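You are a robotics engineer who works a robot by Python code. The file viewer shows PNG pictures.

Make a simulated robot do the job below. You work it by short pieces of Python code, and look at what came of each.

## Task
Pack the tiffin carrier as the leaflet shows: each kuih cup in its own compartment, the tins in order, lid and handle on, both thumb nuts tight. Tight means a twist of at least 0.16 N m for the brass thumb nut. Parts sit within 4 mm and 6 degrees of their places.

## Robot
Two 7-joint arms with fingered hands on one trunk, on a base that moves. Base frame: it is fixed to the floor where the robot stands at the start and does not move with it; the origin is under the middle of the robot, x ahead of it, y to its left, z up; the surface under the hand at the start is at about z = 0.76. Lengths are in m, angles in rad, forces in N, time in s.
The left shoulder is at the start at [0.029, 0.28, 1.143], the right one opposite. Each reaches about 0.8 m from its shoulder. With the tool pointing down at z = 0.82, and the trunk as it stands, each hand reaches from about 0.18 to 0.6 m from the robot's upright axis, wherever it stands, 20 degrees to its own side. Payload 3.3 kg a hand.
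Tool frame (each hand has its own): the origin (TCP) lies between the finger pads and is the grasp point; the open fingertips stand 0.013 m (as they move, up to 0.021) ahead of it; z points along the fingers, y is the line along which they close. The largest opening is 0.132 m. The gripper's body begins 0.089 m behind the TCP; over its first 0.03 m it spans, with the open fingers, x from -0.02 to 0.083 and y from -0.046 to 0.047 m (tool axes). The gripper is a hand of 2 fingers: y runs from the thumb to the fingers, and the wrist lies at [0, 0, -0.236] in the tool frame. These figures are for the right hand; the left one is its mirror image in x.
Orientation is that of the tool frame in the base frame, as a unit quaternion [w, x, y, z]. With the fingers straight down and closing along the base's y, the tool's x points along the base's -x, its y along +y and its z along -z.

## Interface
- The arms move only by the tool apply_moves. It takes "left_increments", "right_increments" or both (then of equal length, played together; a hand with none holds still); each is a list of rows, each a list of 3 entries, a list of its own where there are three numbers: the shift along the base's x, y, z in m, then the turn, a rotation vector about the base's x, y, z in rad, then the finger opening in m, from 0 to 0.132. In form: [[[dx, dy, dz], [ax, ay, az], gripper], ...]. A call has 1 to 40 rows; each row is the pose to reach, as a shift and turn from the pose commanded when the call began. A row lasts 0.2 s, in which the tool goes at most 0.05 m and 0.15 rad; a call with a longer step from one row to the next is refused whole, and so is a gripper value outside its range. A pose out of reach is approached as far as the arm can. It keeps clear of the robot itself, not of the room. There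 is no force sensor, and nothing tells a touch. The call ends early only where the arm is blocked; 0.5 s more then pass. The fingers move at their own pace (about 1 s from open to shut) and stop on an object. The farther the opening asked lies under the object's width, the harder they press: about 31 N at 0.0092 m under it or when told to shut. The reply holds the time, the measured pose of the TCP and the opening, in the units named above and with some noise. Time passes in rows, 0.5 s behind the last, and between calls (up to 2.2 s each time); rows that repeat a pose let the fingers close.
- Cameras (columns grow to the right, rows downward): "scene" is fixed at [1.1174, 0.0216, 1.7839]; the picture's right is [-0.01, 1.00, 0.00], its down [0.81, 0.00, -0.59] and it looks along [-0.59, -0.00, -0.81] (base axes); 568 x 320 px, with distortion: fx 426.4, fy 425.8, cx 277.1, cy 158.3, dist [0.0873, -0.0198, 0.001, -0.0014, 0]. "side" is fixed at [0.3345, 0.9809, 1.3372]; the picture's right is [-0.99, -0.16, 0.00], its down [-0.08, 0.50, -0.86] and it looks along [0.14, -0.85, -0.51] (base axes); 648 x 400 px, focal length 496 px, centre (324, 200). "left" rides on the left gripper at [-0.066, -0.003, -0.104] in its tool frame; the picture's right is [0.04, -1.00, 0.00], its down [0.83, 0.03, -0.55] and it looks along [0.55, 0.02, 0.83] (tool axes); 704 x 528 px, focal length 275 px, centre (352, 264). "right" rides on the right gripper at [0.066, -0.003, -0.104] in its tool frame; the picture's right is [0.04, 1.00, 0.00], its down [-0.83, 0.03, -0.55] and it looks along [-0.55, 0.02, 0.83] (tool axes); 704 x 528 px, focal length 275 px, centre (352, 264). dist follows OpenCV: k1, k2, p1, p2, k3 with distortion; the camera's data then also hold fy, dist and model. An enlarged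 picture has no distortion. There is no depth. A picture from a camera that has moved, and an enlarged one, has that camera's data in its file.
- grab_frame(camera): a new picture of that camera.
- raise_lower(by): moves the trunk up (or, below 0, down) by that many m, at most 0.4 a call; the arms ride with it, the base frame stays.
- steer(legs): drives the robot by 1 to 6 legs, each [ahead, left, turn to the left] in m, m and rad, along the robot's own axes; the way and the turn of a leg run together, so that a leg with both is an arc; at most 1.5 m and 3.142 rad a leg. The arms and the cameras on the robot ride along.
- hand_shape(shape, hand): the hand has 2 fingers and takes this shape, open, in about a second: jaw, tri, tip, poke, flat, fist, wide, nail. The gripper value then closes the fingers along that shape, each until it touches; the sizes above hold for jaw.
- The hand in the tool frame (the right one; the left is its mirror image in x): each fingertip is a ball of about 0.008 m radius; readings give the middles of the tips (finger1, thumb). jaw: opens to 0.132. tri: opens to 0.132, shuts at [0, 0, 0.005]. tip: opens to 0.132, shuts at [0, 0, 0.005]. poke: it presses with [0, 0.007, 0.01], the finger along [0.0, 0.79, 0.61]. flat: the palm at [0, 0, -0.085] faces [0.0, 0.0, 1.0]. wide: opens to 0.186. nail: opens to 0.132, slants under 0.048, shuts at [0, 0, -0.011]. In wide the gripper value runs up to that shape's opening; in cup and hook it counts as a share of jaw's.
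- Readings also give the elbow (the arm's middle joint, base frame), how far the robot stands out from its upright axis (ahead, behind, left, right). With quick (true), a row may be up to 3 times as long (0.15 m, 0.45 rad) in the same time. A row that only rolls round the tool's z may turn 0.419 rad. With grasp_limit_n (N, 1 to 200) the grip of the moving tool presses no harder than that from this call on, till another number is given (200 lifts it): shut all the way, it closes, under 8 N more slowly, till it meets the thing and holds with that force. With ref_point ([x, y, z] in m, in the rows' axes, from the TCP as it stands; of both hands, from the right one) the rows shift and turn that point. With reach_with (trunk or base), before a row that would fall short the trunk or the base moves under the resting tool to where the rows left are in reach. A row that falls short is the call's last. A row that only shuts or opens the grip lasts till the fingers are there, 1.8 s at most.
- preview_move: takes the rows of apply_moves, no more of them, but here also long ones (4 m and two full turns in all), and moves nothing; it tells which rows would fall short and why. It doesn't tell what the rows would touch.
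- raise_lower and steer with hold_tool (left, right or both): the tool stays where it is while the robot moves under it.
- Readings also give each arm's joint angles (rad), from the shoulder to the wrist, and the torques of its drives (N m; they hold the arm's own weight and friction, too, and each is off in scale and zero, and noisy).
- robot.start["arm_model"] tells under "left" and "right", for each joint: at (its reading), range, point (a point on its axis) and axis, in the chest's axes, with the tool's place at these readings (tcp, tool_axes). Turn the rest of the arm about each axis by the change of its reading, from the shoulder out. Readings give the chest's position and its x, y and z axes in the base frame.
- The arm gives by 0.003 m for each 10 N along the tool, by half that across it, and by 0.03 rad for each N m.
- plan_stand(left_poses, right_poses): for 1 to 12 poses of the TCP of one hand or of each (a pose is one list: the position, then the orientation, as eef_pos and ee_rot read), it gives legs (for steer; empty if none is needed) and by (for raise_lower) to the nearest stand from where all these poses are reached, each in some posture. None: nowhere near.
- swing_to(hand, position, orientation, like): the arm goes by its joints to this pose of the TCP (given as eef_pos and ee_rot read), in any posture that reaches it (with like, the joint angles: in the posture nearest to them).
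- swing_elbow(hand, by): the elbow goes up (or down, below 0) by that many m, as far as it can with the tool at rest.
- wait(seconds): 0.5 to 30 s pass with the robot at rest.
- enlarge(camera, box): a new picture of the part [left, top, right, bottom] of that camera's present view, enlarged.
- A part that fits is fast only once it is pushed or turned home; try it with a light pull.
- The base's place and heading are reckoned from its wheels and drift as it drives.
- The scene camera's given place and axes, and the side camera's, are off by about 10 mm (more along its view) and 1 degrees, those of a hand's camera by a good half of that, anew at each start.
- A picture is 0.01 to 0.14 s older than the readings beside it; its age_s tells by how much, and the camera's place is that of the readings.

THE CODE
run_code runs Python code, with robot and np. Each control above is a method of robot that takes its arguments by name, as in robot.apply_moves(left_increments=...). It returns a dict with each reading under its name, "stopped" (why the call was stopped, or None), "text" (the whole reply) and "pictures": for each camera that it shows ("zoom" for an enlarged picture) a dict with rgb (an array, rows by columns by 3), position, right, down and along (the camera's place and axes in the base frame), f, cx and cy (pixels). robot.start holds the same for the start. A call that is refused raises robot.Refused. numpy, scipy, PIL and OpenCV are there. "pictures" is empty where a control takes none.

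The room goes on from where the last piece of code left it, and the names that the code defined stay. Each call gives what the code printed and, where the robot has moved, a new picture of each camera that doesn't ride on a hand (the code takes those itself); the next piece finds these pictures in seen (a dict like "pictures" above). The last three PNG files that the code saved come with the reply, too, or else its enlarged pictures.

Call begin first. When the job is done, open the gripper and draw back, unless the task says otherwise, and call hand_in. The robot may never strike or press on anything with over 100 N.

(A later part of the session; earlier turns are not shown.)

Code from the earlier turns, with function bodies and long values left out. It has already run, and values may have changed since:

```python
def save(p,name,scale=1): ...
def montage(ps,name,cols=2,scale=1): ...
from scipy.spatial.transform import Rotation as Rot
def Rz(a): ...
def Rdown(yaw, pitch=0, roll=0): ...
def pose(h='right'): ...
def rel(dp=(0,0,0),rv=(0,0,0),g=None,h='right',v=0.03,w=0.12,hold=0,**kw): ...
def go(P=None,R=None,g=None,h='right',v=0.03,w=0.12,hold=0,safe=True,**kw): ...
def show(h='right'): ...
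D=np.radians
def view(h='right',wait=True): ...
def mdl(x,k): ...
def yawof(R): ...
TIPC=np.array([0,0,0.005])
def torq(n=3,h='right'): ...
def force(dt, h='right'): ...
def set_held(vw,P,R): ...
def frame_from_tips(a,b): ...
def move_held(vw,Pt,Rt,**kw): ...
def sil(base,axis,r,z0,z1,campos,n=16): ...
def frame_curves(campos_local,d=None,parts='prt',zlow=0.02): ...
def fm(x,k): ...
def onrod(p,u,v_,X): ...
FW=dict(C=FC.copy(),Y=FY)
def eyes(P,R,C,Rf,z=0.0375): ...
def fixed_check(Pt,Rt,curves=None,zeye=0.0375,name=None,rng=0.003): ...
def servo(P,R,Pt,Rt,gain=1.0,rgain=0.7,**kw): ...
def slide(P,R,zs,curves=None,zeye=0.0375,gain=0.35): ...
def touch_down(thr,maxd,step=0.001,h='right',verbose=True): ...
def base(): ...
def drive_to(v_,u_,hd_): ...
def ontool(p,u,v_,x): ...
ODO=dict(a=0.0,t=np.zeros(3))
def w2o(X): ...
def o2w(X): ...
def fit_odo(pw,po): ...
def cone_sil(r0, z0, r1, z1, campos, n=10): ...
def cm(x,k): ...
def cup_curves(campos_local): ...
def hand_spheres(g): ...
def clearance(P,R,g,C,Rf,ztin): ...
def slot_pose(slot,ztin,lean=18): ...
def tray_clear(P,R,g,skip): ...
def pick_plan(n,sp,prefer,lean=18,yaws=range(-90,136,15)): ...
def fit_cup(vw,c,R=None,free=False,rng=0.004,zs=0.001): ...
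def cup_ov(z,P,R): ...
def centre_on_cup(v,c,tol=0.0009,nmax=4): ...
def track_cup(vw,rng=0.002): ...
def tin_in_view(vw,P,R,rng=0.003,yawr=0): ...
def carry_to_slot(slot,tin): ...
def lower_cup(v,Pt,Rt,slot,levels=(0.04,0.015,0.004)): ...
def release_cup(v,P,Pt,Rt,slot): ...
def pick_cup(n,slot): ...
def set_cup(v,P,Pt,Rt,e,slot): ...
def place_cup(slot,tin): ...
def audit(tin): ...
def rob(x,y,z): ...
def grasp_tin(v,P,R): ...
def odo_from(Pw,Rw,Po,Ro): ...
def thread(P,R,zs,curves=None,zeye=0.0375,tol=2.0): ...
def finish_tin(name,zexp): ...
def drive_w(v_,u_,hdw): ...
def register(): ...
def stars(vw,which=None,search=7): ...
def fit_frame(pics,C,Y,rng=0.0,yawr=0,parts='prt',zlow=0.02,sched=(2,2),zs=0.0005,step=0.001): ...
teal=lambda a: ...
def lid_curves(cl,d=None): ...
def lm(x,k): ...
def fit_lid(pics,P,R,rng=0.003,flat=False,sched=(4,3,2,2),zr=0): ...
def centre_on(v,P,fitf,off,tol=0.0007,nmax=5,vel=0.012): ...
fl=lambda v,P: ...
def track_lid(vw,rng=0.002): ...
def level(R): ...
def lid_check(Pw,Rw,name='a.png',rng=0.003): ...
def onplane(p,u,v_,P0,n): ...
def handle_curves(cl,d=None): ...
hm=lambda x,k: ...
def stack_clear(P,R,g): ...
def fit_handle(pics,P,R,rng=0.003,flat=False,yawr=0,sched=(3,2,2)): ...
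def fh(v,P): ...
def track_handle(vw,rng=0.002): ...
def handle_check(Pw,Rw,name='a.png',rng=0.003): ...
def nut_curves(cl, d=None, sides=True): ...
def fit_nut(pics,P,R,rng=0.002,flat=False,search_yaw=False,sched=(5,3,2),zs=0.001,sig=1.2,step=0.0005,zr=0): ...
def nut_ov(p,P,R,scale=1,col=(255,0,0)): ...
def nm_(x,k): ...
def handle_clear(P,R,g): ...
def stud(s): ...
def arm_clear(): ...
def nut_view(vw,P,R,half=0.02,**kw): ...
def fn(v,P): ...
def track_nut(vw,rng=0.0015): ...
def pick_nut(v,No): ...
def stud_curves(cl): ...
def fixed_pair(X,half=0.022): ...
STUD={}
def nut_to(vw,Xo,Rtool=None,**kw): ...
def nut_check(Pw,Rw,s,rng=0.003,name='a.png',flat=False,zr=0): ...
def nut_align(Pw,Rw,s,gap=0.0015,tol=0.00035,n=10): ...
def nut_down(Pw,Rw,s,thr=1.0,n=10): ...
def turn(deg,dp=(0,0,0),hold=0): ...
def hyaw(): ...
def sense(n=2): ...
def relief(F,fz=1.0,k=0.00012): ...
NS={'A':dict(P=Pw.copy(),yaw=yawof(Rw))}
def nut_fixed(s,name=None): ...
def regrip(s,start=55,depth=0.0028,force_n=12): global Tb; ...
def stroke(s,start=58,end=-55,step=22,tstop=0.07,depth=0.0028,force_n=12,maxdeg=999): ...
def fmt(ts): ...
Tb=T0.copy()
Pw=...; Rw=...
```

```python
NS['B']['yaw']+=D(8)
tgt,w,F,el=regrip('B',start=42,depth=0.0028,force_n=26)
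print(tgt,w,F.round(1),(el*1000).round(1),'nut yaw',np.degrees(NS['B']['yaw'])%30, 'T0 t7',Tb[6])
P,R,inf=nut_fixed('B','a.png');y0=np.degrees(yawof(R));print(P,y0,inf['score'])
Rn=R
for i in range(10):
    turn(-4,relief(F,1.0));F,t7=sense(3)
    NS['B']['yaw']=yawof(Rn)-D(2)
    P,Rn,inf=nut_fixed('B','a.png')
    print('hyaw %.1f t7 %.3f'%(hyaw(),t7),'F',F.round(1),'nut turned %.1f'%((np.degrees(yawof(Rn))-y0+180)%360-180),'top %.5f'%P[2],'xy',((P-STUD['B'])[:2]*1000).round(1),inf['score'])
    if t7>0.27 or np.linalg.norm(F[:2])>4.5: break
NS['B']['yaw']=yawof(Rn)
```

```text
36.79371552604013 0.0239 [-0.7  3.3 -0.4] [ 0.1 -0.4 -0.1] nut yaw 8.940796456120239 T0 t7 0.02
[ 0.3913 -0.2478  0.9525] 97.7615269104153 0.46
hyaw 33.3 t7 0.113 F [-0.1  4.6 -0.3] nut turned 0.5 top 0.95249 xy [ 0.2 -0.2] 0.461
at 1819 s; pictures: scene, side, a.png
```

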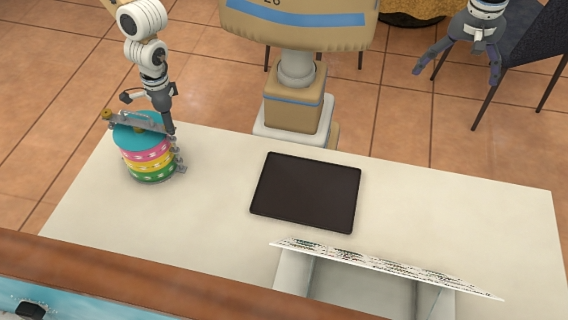

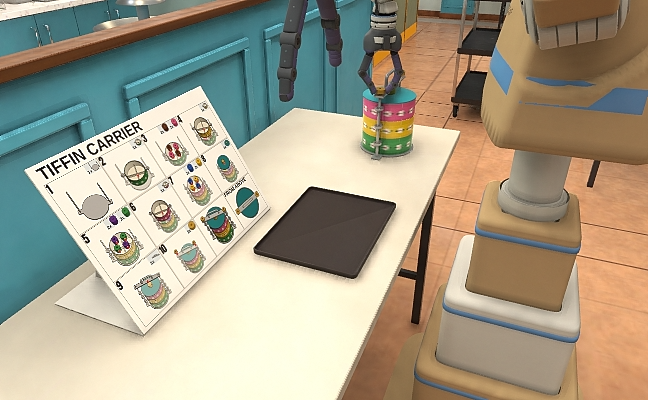

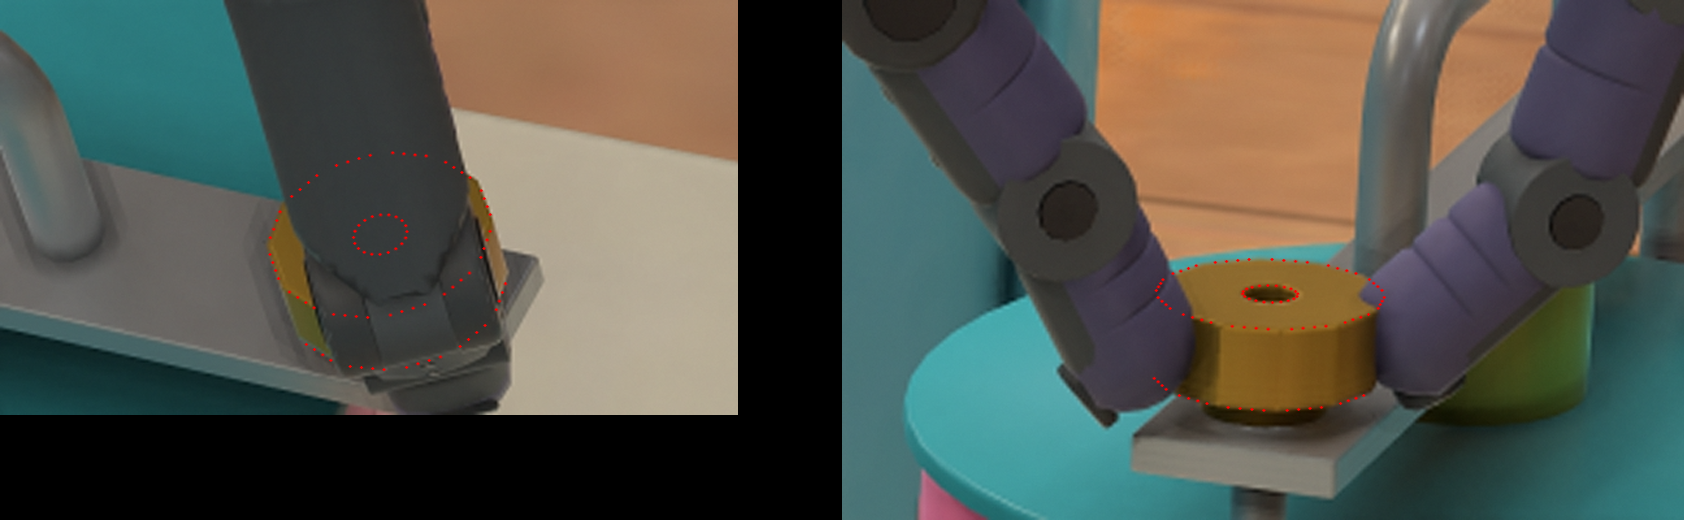

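```python
for i in range(4):
    F,t7=sense(3);print('F',F.round(1),'t7 %.3f'%t7)
    if np.linalg.norm(F[:2])<1.8: break
    rel(relief(F,1.0))
for i in range(10):
    turn(-4,relief(F,1.0));F,t7=sense(3)
    NS['B']['yaw']=yawof(Rn)-D(1.5)
    P,Rn,inf=nut_fixed('B','a.png')
    print('hyaw %.1f t7 %.3f'%(hyaw(),t7),'F',F.round(1),'nut turned %.1f'%((np.degrees(yawof(Rn))-y0+180)%360-180),'top %.5f'%P[2],'xy',((P-STUD['B'])[:2]*1000).round(1),inf['score'])
    if t7>0.27 or np.linalg.norm(F[:2])>4.5: break
NS['B']['yaw']=yawof(Rn)
```

```text
F [-0.1  4.6 -0.3] t7 0.127
F [ 0.7  4.8 -2. ] t7 0.113
F [-0.2  4.1 -0.5] t7 0.120
F [-0.3  4.   0. ] t7 0.100
hyaw 29.6 t7 0.163 F [0.2 4.9 0.4] nut turned 1.3 top 0.95248 xy [ 0.4 -0.4] 0.428
at 1829 s; pictures: scene, side, a.png
```

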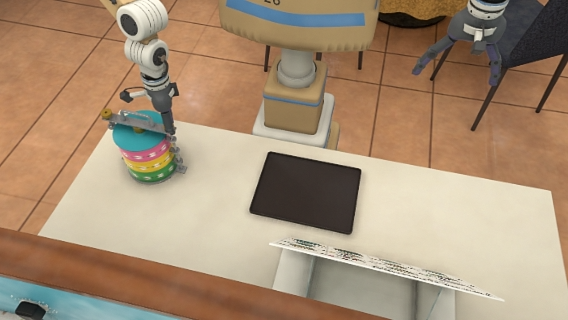

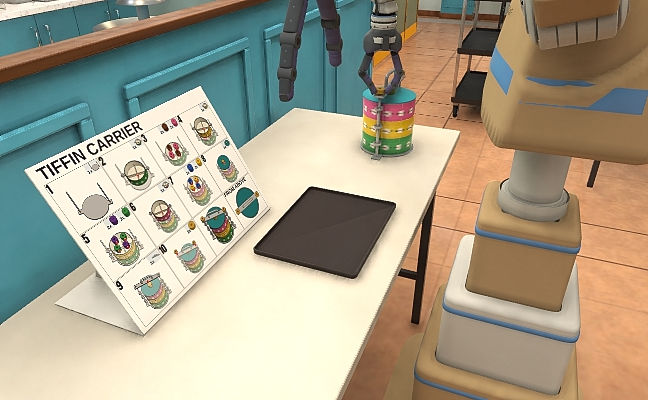

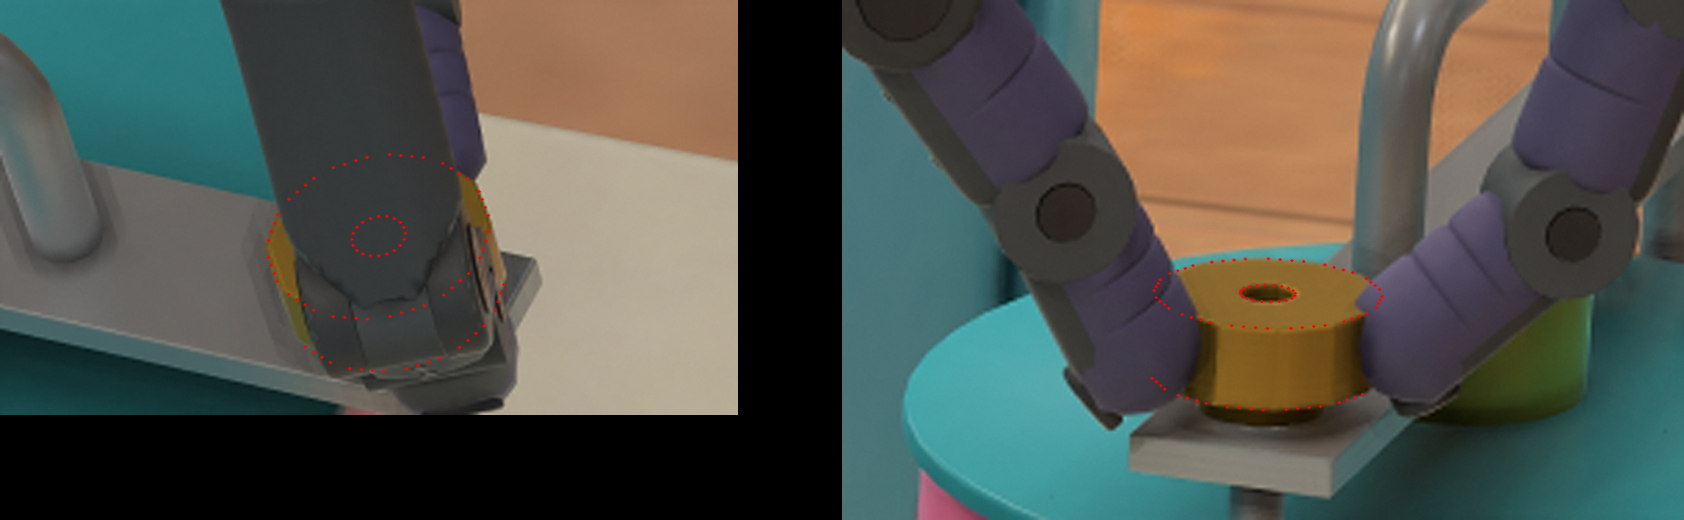

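```python
v=view();P,R,inf,z=nut_view(v,w2o(NS['B']['P']),Rz(NS['B']['yaw']+ODO['a']),rng=0.003,flat=True,zs=0.0006)
e=P-[0,0,0.0028]-(v['P']+v['R']@(TIPC+[0.0003,0.0005,0]));print('el',(v['R'].T@e*1000).round(2),inf['score'],'R',v['R'].round(2))
Th=torq(3);show()
rel(g=0.037,hold=3)
Tf=torq(3);print('force held-free',force(Th-Tf).round(1),'t7',Th[6],Tf[6],'free-Tb',force(Tf-Tb).round(1));show()
v=view();P,R,inf,z2=nut_view(v,P,Rz(yawof(R)),rng=0.003,flat=True,zs=0.0006)
e=P-[0,0,0.0028]-(v['P']+v['R']@(TIPC+[0.0003,0.0005,0]));print('el',(v['R'].T@e*1000).round(2),inf['score'])
montage([z,z2],'b.png')
P,Rn,inf=nut_fixed('B','a.png');print(P,((P-STUD['B'])[:2]*1000).round(1),np.degrees(yawof(Rn)),inf['score'])
```

```text
el [ 5.56 -0.07 -1.31] 0.713 R [[ 0.27 -0.96 -0.01]
 [-0.96 -0.27  0.  ]
 [-0.01  0.   -1.  ]]
right t 1831.0 p [ 0.4028 -0.2323  0.952 ] yaw 105.85 z [-0.0052  0.0064 -1.    ] g 0.0229 q [1.969, 0.518, -2.157, 1.838, -1.108, 0.227, -0.777]
force held-free [0.3 5.  0.5] t7 0.1466666666666667 0.03 free-Tb [-0.   0.  -0.2]
right t 1834.2 p [ 0.4018 -0.2353  0.9525] yaw 105.53 z [-0.006  0.002 -1.   ] g 0.0366 q [1.969, 0.518, -2.157, 1.836, -1.112, 0.225, -0.771]
el [ 3.3  -0.51 -1.56] 0.847
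[ 0.392  -0.2479  0.9525] [ 0.5 -0.3] 97.72162249593717 0.554
at 1835 s; pictures: scene, side, b.png, a.png
```

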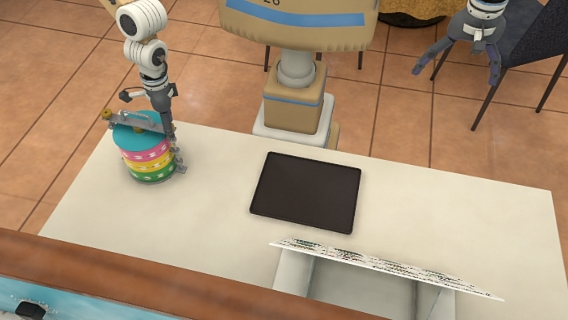

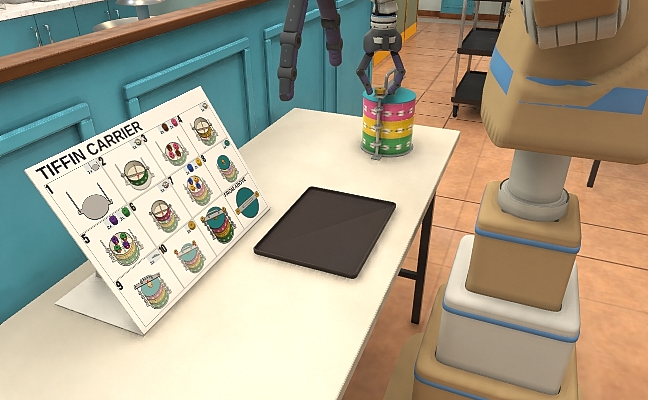

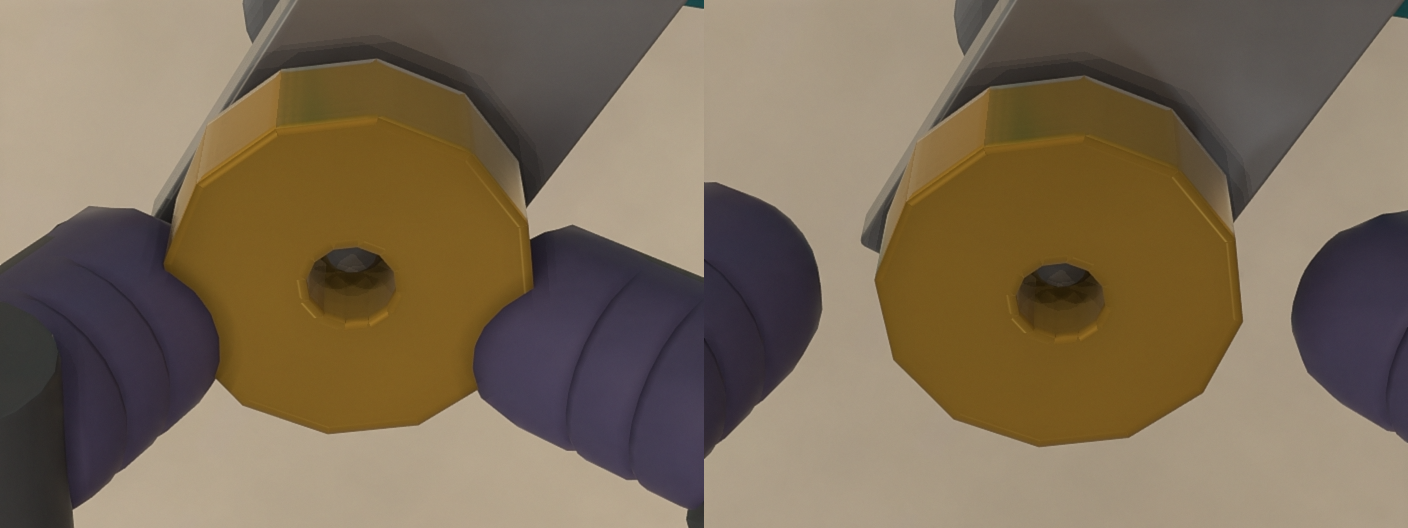

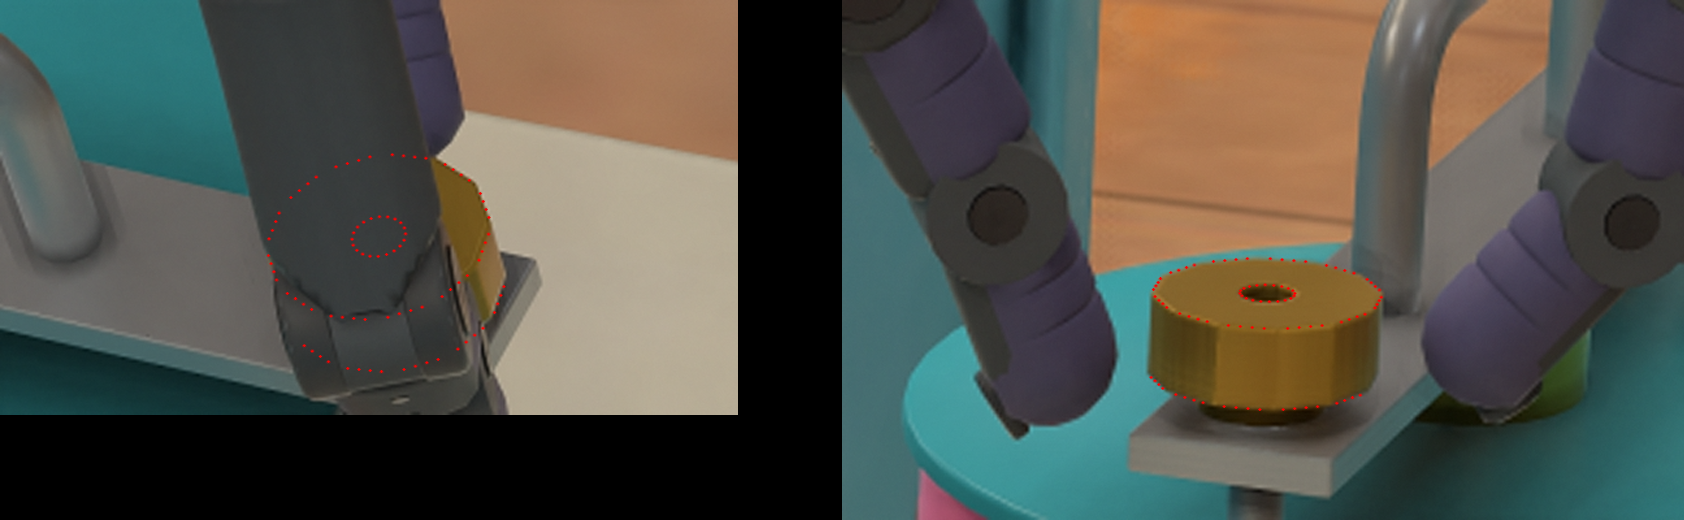

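```python
NS['B']['yaw']=yawof(Rn)
def regrip2(s,start=20,depth=0.0028,force_n=18,dx=0.001,dy=0.0):
    global Tb
    n=NS[s]
    rel(g=0.037,hold=2)
    rel_flat=(np.degrees(n['yaw']-FW['Y'])+15)%30
    tgt=start-((start-rel_flat)%30)
    Xo=w2o(n['P']);Rt=Rdown(FW['Y']+ODO['a']+D(90+tgt));p0,R0_=pose()
    rel([0,0,0],Rot.from_matrix(Rt@R0_.T).as_rotvec(),w=0.14)
    P=Xo;R=Rz(n['yaw']+ODO['a'])
    for i in range(9):
        v=view();P,R,inf,z=nut_view(v,P,Rz(yawof(R)),rng=0.004 if i==0 else 0.0015,flat=True,zs=0.0006)
        if inf['score']<0.5: save(z,'b.png');raise RuntimeError('nut fit')
        e=P-[0,0,depth]-(v['P']+v['R']@(TIPC+[0.0003-dx,0.0005+dy,0]));el=v['R'].T@e
        if abs(el[0])<0.0003 and abs(el[1])<0.0005 and abs(el[2])<0.0005: break
        rel(e*(0.7 if i==0 else 0.5))
    n['yaw']=yawof(R)-ODO['a'];ODO['t']=ODO['t']+np.r_[(P-Xo)[:2],0]*0.5
    set_held(v,P,R);Tb=torq(3);n['Po']=P;n['Ro']=R
    r=rel(g=0.0,hold=3,grasp_limit_n=force_n);F,t7=sense(3)
    return tgt,r['right_gripper_width'],F,el
def nut_hand(s,name=None):
    n=NS[s];v=view();P,R,inf,z=nut_view(v,n['Po'],Rz(yawof(n['Ro'])),rng=0.0015,flat=True,zs=0.0006)
    n['Po'],n['Ro']=P,R
    el=v['R'].T@(P-(v['P']+v['R']@TIPC))
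    if name: save(z,name)
    return el,np.degrees(yawof(R)),inf['score'],v['R']
print('TIPC',TIPC)
for dx in (0.001,0.002):
    tgt,w,F,el=regrip2('B',25,0.0028,18,dx)
    e2,yw,sc,Rt=nut_hand('B','b.png')
    print('dx',dx,'tgt %.1f w %.4f'%(tgt,w),'el',(el*1000).round(2),'Ftool',(Rt.T@F).round(1),'nut in hand',(e2*1000).round(2),'yaw %.1f'%yw,sc)
```

```text
TIPC [0.    0.    0.005]
dx 0.001 tgt 7.8 w 0.0223 el [0.16 0.22 0.02] Ftool [-0.3 -0.8  1.9] nut in hand [-0.56  0.95 -3.36] yaw 100.1 0.728
dx 0.002 tgt 9.0 w 0.0220 el [ 0.04  0.73 -1.29] Ftool [-0.3 -1.   1. ] nut in hand [-1.53  0.78 -3.64] yaw 100.1 0.728
at 1866 s; pictures: scene, side, b.png
```

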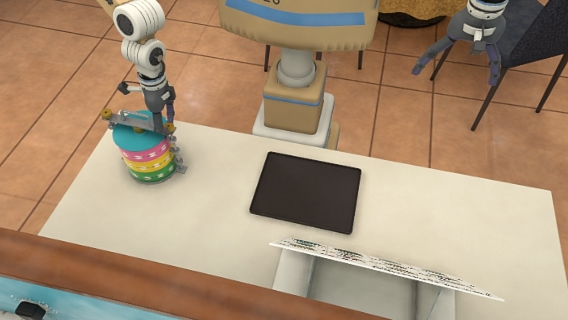

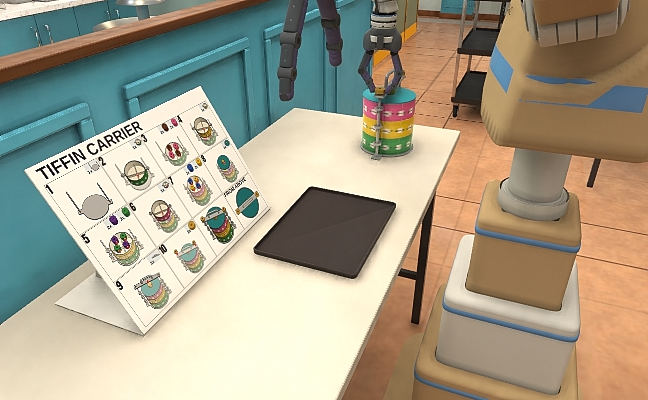

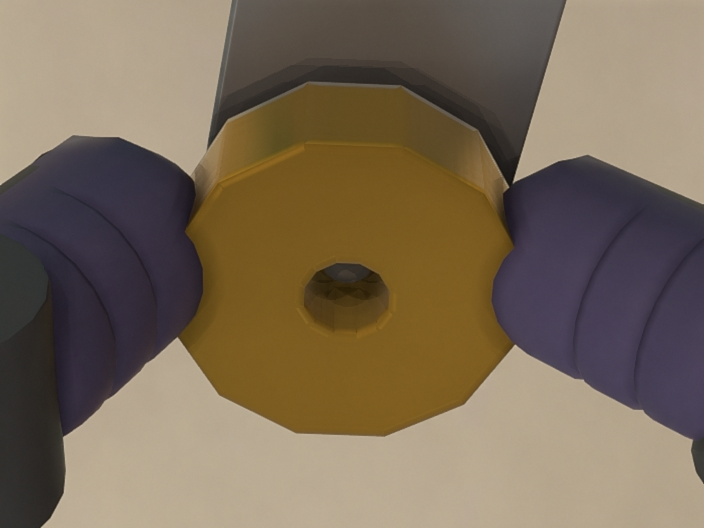

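```python
def tighten(s,tmax=0.30,nmax=10,step=5,x0=-0.0013,hmin=-48):
    e2,y0,sc,Rt=nut_hand(s);F,t7=sense(3);out=[]
    for i in range(nmax):
        if hyaw()-step<hmin: break
        Ft=Rt.T@F
        d=relief(F,1.5);dt=Rt.T@d;dt[0]=np.clip((e2[0]-x0)*0.3,-0.0004,0.0004)
        turn(-step,Rt@dt);F,t7=sense(3)
        e2,yw,sc,Rt=nut_hand(s,'b.png')
        print('hyaw %.1f t7 %.3f'%(hyaw(),t7),'Ftool',(Rt.T@F).round(1),'nut turned %.1f'%((yw-y0+180)%360-180),'in hand',(e2*1000).round(1),sc)
        if t7>tmax or np.linalg.norm(F[:2])>4.5 or abs(e2[0]-x0)>0.003: break
    NS[s]['yaw']=yawof(NS[s]['Ro'])-ODO['a']
    P,Rn,inf=nut_fixed(s,'a.png');print('fixed',P,((P-STUD[s])[:2]*1000).round(1),'%.1f'%np.degrees(yawof(Rn)),inf['score'])
    return t7
tighten('B',0.30,8)
```

```text
hyaw 4.2 t7 0.197 Ftool [ 0.2 -2.  -0.5] nut turned -1.4 in hand [-1.3  0.6 -3.7] 0.724
hyaw -0.4 t7 0.227 Ftool [ 0.1 -2.1 -0.9] nut turned -5.0 in hand [-1.3  0.6 -3.7] 0.73
hyaw -5.4 t7 0.263 Ftool [-0.5 -2.  -1. ] nut turned -9.0 in hand [-1.4  0.6 -3.7] 0.727
hyaw -10.6 t7 0.237 Ftool [-1.  -1.7 -1. ] nut turned -13.0 in hand [-2.   0.8 -3.7] 0.748
hyaw -16.3 t7 0.050 Ftool [ 4.8 -0.9 -0.9] nut turned -12.9 in hand [-4.7  0.6 -4.1] 0.744
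fixed [ 0.3918 -0.248   0.9525] [ 0.3 -0.4] 85.4 0.696
at 1881 s; pictures: scene, side, b.png, a.png
```

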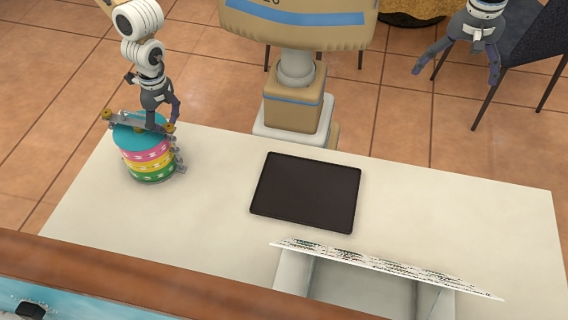

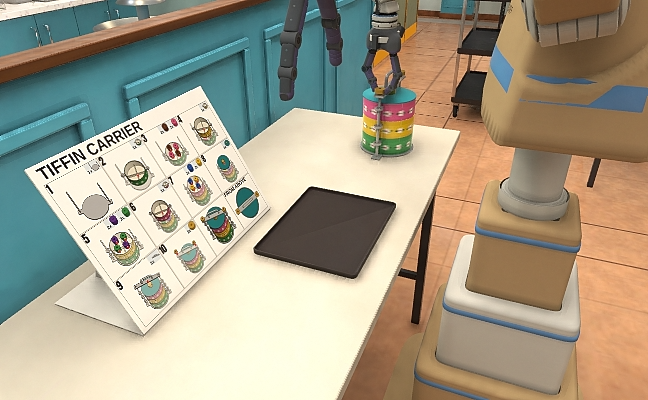

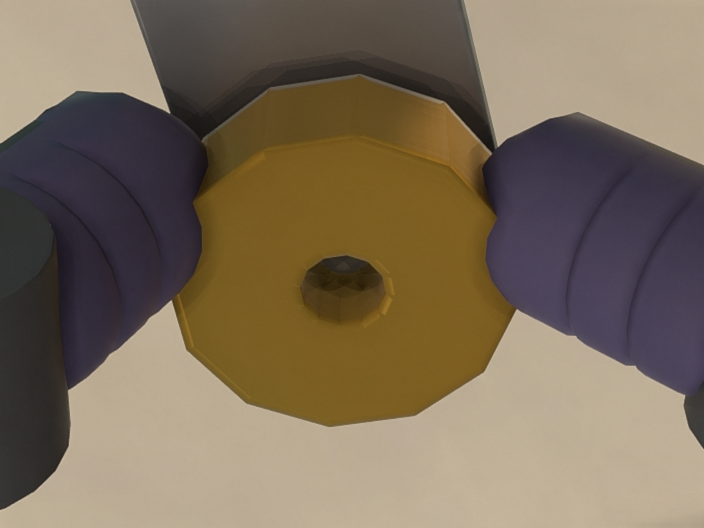

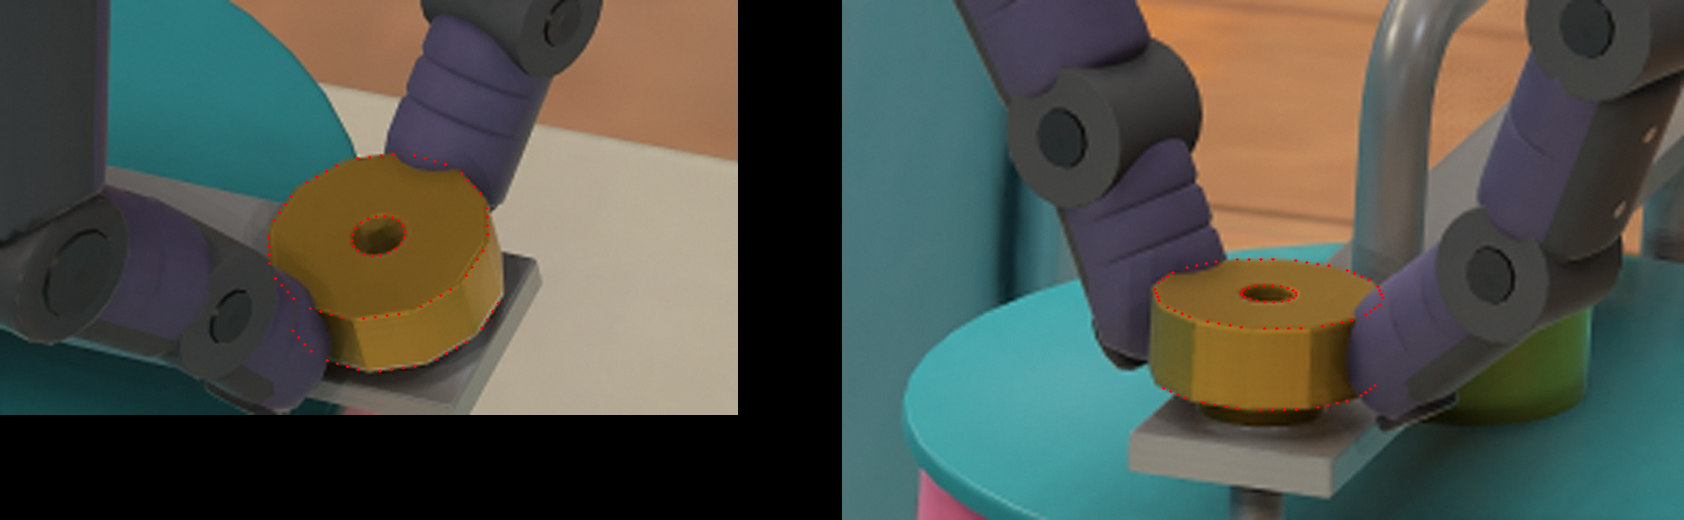

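```python
tgt,w,F,el=regrip2('B',28,0.0028,23,0.0013)
e2,yw,sc,Rt=nut_hand('B','b.png')
print('tgt %.1f w %.4f'%(tgt,w),'el',(el*1000).round(2),'Ftool',(Rt.T@F).round(1),'nut in hand',(e2*1000).round(2),'yaw %.1f'%yw,sc,'t7 zero',Tb[6])
if np.linalg.norm(F[:2])<3: tighten('B',0.315,4,step=5,x0=-0.001)
```

```text
tgt 25.9 w 0.0235 el [ 0.3  -0.46 -0.23] Ftool [ 2.2 -1.2  1.5] nut in hand [-2.05  0.33 -3.86] yaw 87.1 0.731 t7 zero 0.03333333333333333
hyaw 21.0 t7 0.053 Ftool [ 3.5 -1.2 -1.4] nut turned -0.0 in hand [-2.   0.  -4.2] 0.756
hyaw 16.2 t7 0.023 Ftool [2.2 0.  2.5] nut turned 0.1 in hand [-0.8  0.4 -3.9] 0.766
hyaw 11.1 t7 0.087 Ftool [ 0.5  0.8 -0. ] nut turned 0.1 in hand [-0.3  0.7 -4.4] 0.74
hyaw 6.6 t7 0.127 Ftool [-0.2  0.5  0.2] nut turned -0.1 in hand [ 0.1  0.7 -4.5] 0.717
fixed [ 0.3917 -0.2479  0.9525] [ 0.3 -0.3] 85.3 0.613
at 1903 s; pictures: scene, side, b.png, a.png
```

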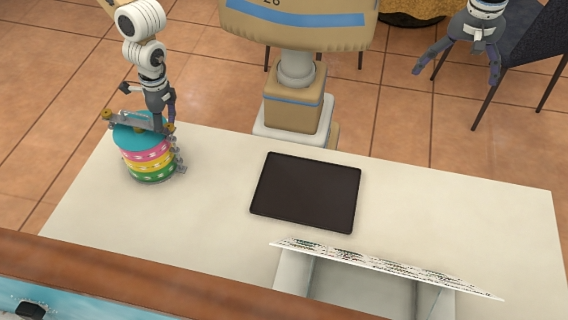

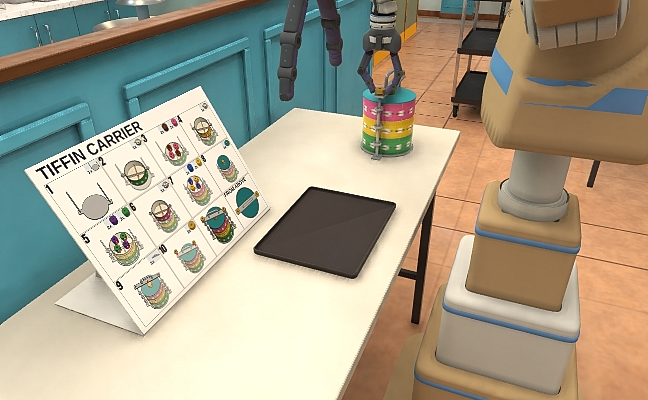

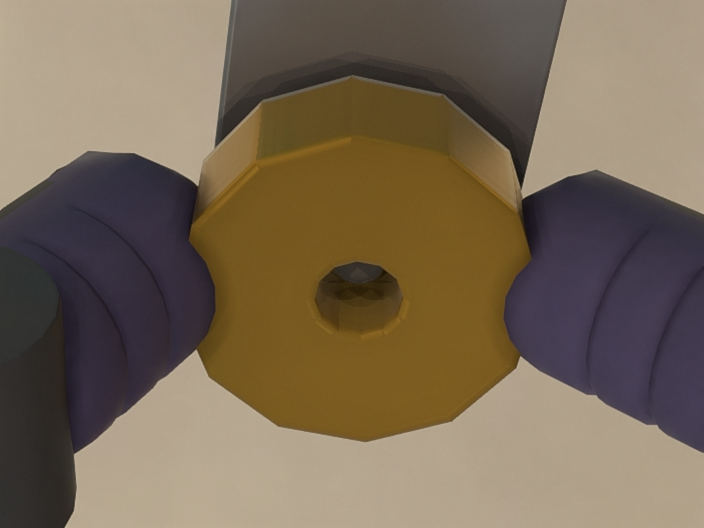

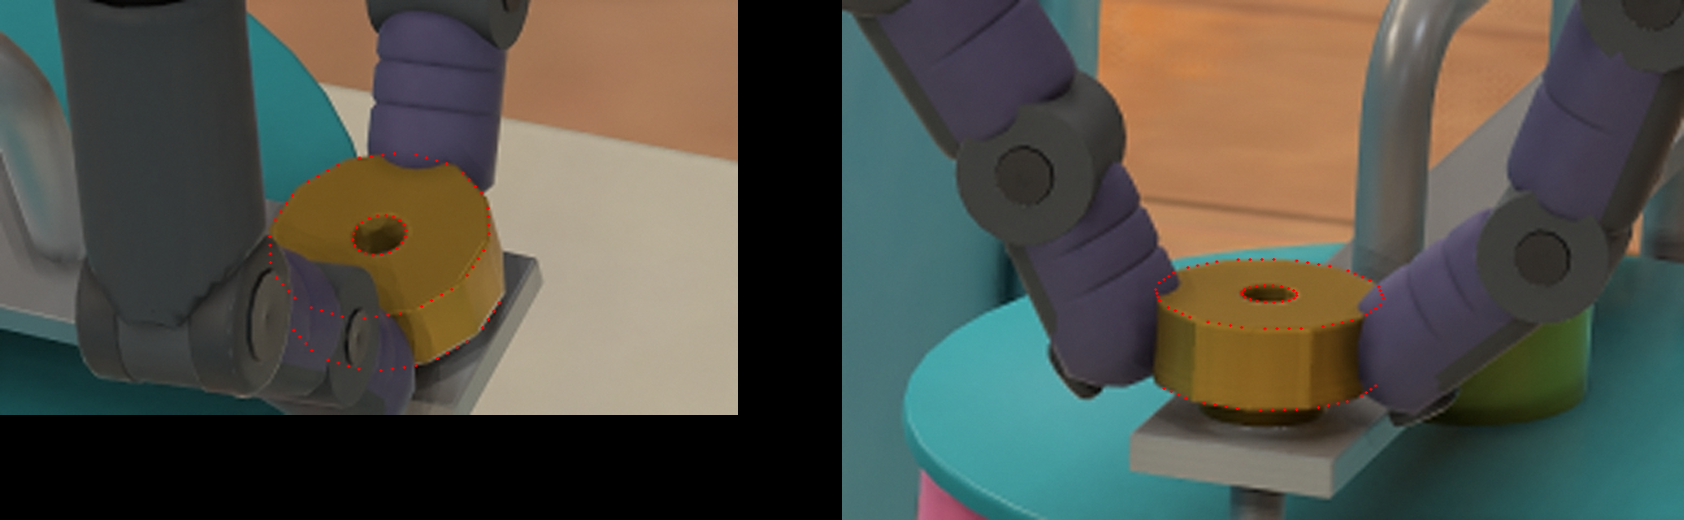

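```python
tighten('B',0.315,7,step=4,x0=-0.0006)
```

```text
hyaw 2.4 t7 0.187 Ftool [ 0.4 -1.4 -2.8] nut turned 0.2 in hand [-0.2  0.3 -4.9] 0.762
hyaw -1.6 t7 0.240 Ftool [ 0.1  0.4 -0.4] nut turned 0.1 in hand [-0.1  0.5 -4.8] 0.776
hyaw -5.4 t7 0.270 Ftool [1.1 0.6 0.1] nut turned -0.8 in hand [-0.4  0.5 -4.7] 0.765
hyaw -9.1 t7 0.303 Ftool [-2.3 -1.2 -3.3] nut turned -2.1 in hand [-1.1  0.4 -4.9] 0.761
hyaw -12.9 t7 0.390 Ftool [ 0.1 -0.2 -3.5] nut turned -1.7 in hand [-0.8  0.4 -5.1] 0.747
fixed [ 0.3917 -0.2479  0.9525] [ 0.3 -0.3] 83.8 0.664
at 1919 s; pictures: scene, side, b.png, a.png
```

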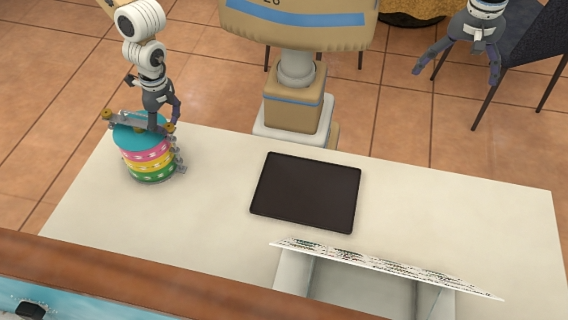

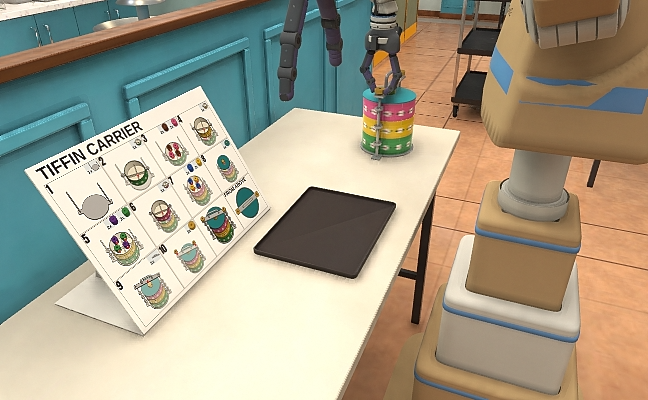

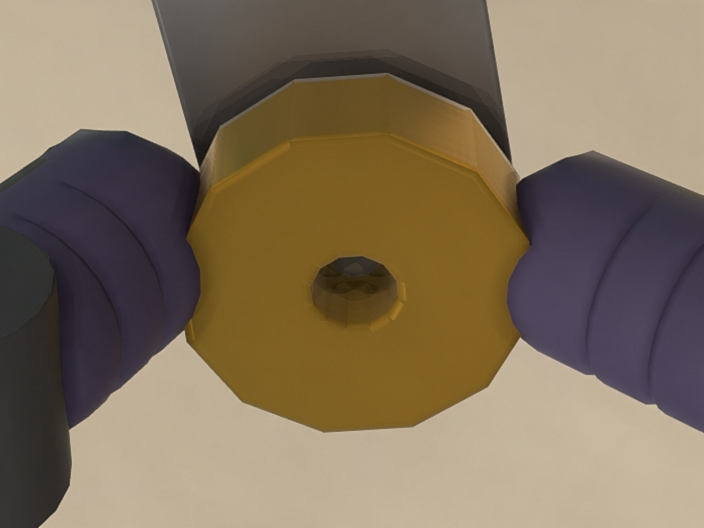

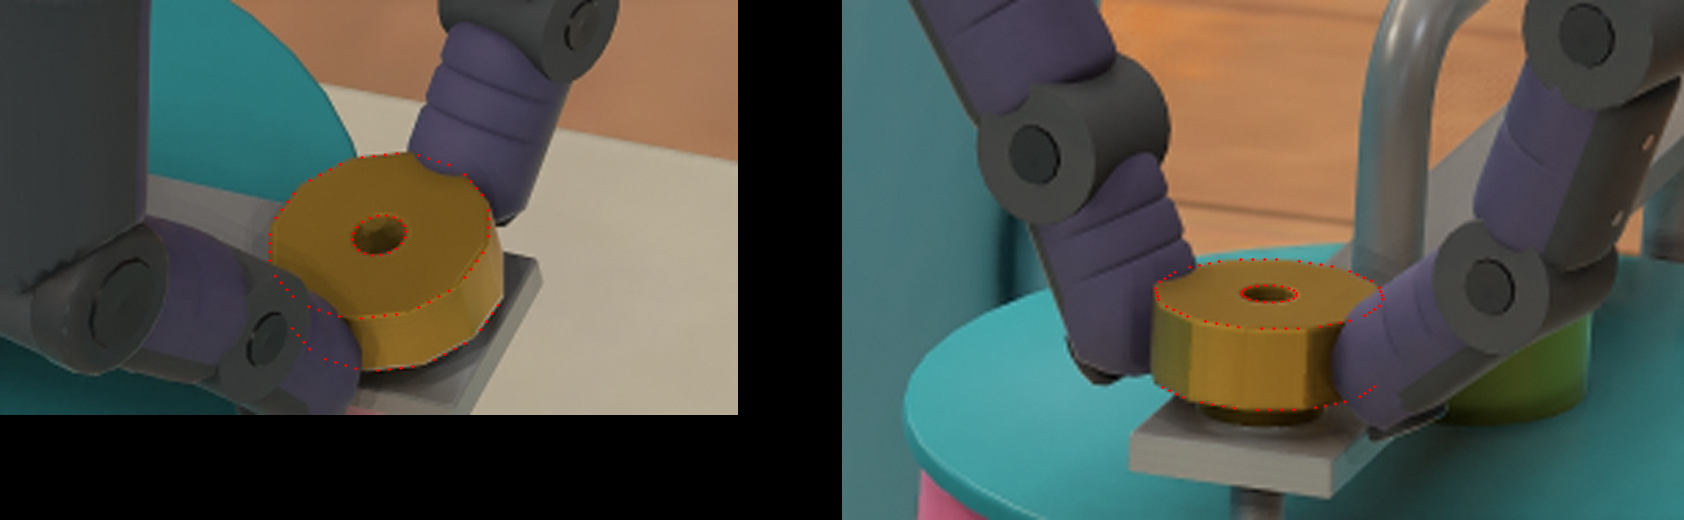

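```python
rel(g=0.039,hold=3);print('t7 free',torq(3)[6])
P,Rn,inf=nut_fixed('B');print('B',P,'%.1f'%np.degrees(yawof(Rn)),inf['score']);NS['B']['yaw']=yawof(Rn);B_final=(P.copy(),np.degrees(yawof(Rn)))
rel([0,0,0.02],v=0.008);rel([0,0,0.06],v=0.02);show()
P,Rn,inf=nut_fixed('A','a.png');print('A',P,((P-STUD['A'])[:2]*1000).round(1),'%.1f'%np.degrees(yawof(Rn)),inf['score'],np.degrees(NS['A']['yaw']))
```

```text
t7 free 0.030000000000000002
B [ 0.3918 -0.2479  0.9525] 83.7 0.821
right t 1924.3 p [ 0.4031 -0.2396  1.0317] yaw 62.67 z [-0.0051 -0.0031 -1.    ] g 0.039 q [2.149, 0.538, -2.096, 1.845, -1.239, 0.405, -0.047]
A [ 0.3456 -0.4151  0.9525] [-0.5 -0.1] 14.5 0.791 11.831458297082706
at 1924 s; pictures: scene, side, a.png
```

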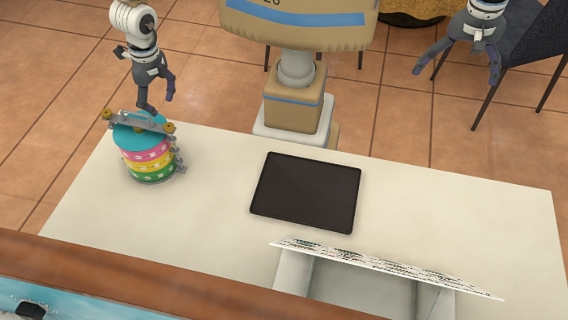

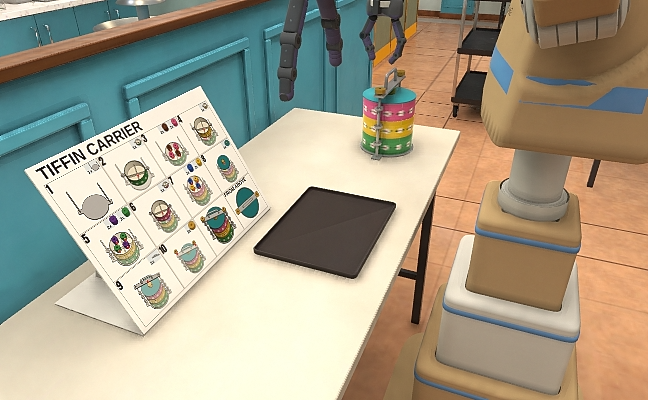

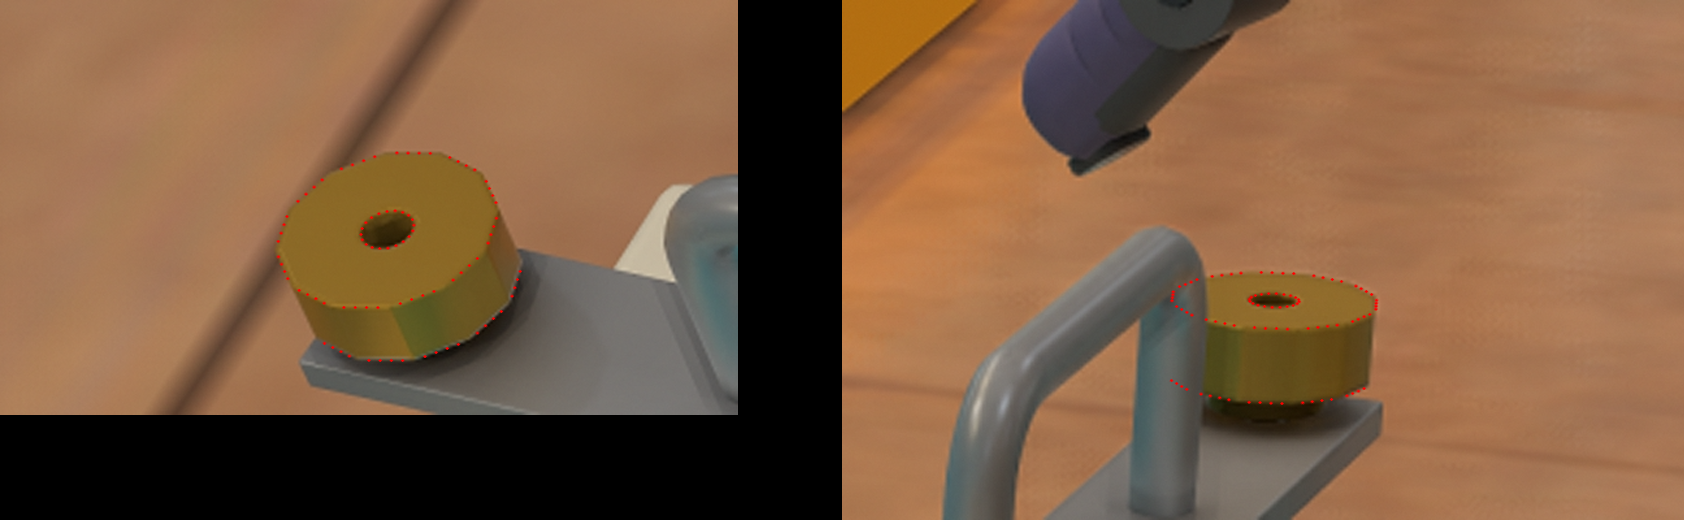

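```python
NS['A']['yaw']=yawof(Rn)
Xo=w2o(NS['A']['P']);Rt=Rdown(FW['Y']+ODO['a']+D(90+14.6))
go(np.r_[Xo[:2],1.032],Rt,g=0.039,v=0.02)
go(np.r_[Xo[:2],0.985],Rt,g=0.039,v=0.01)
v=view();P,R,inf,z=nut_view(v,Xo,Rz(NS['A']['yaw']+ODO['a']),rng=0.006,flat=True,zs=0.0006);save(z,'b.png')
print(P,Xo,np.degrees(yawof(R)-ODO['a']),inf['score']);show()
```

```text
[ 0.3618 -0.4068  0.9525] [ 0.3615 -0.407   0.9525] 15.105801046872886 0.911
right t 1929.3 p [ 0.3617 -0.4065  0.9861] yaw 90.65 z [-0.0028 -0.     -1.    ] g 0.039 q [2.173, 0.92, -2.346, 1.714, -1.239, 0.298, -1.075]
at 1929 s; pictures: scene, side, b.png
```

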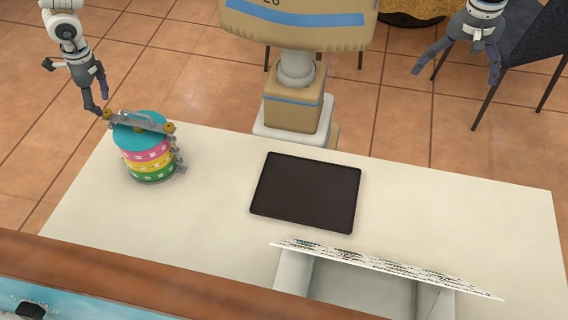

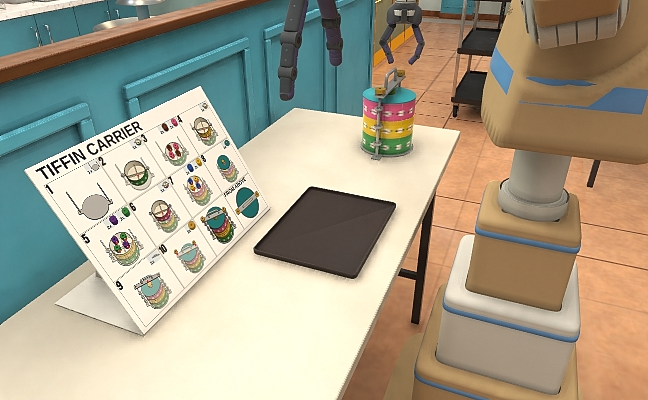

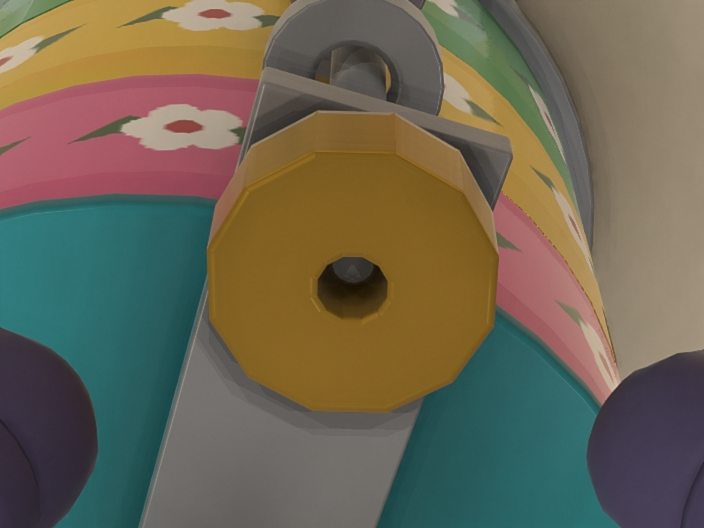

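```python
go(np.r_[P[:2],0.9555],Rt,g=0.039,v=0.006)
tgt,w,F,el=regrip2('A',22,0.0028,21,0.0011)
e2,yw,sc,Rt=nut_hand('A','b.png')
print('tgt %.1f w %.4f'%(tgt,w),'el',(el*1000).round(2),'Ftool',(Rt.T@F).round(1),'nut in hand',(e2*1000).round(2),'yaw %.1f'%yw,sc,'t7 zero',Tb[6])
if np.linalg.norm(F[:2])<3: tighten('A',0.30,8,step=4,x0=-0.0007)
```

```text
tgt 14.7 w 0.0231 el [ 0.07 -0.13  0.4 ] Ftool [-0.2 -0.4  2.2] nut in hand [-0.75  0.4  -3.01] yaw 16.4 0.781 t7 zero 0.023333333333333334
hyaw 11.1 t7 0.200 Ftool [-0.2 -2.4  1.1] nut turned -0.6 in hand [-0.7  0.1 -3. ] 0.791
hyaw 7.1 t7 0.233 Ftool [-1.1 -0.2 -1.5] nut turned -3.8 in hand [-0.8  0.4 -3.3] 0.794
hyaw 3.2 t7 0.250 Ftool [-1.   0.2 -3.2] nut turned -6.8 in hand [-0.8  0.5 -3.5] 0.8
hyaw -0.8 t7 0.270 Ftool [-1.2  0.4 -0.8] nut turned -10.5 in hand [-0.8  0.5 -3.4] 0.786
hyaw -4.7 t7 0.293 Ftool [-0.8  0.9 -0.8] nut turned -14.2 in hand [-0.8  0.5 -3.4] 0.768
hyaw -8.9 t7 0.390 Ftool [ 1.   0.4 -3.6] nut turned -14.2 in hand [-0.7  0.4 -3.6] 0.788
fixed [ 0.3456 -0.4151  0.9525] [-0.6 -0.1] 1.6 0.599
at 1958 s; pictures: scene, side, b.png, a.png
```

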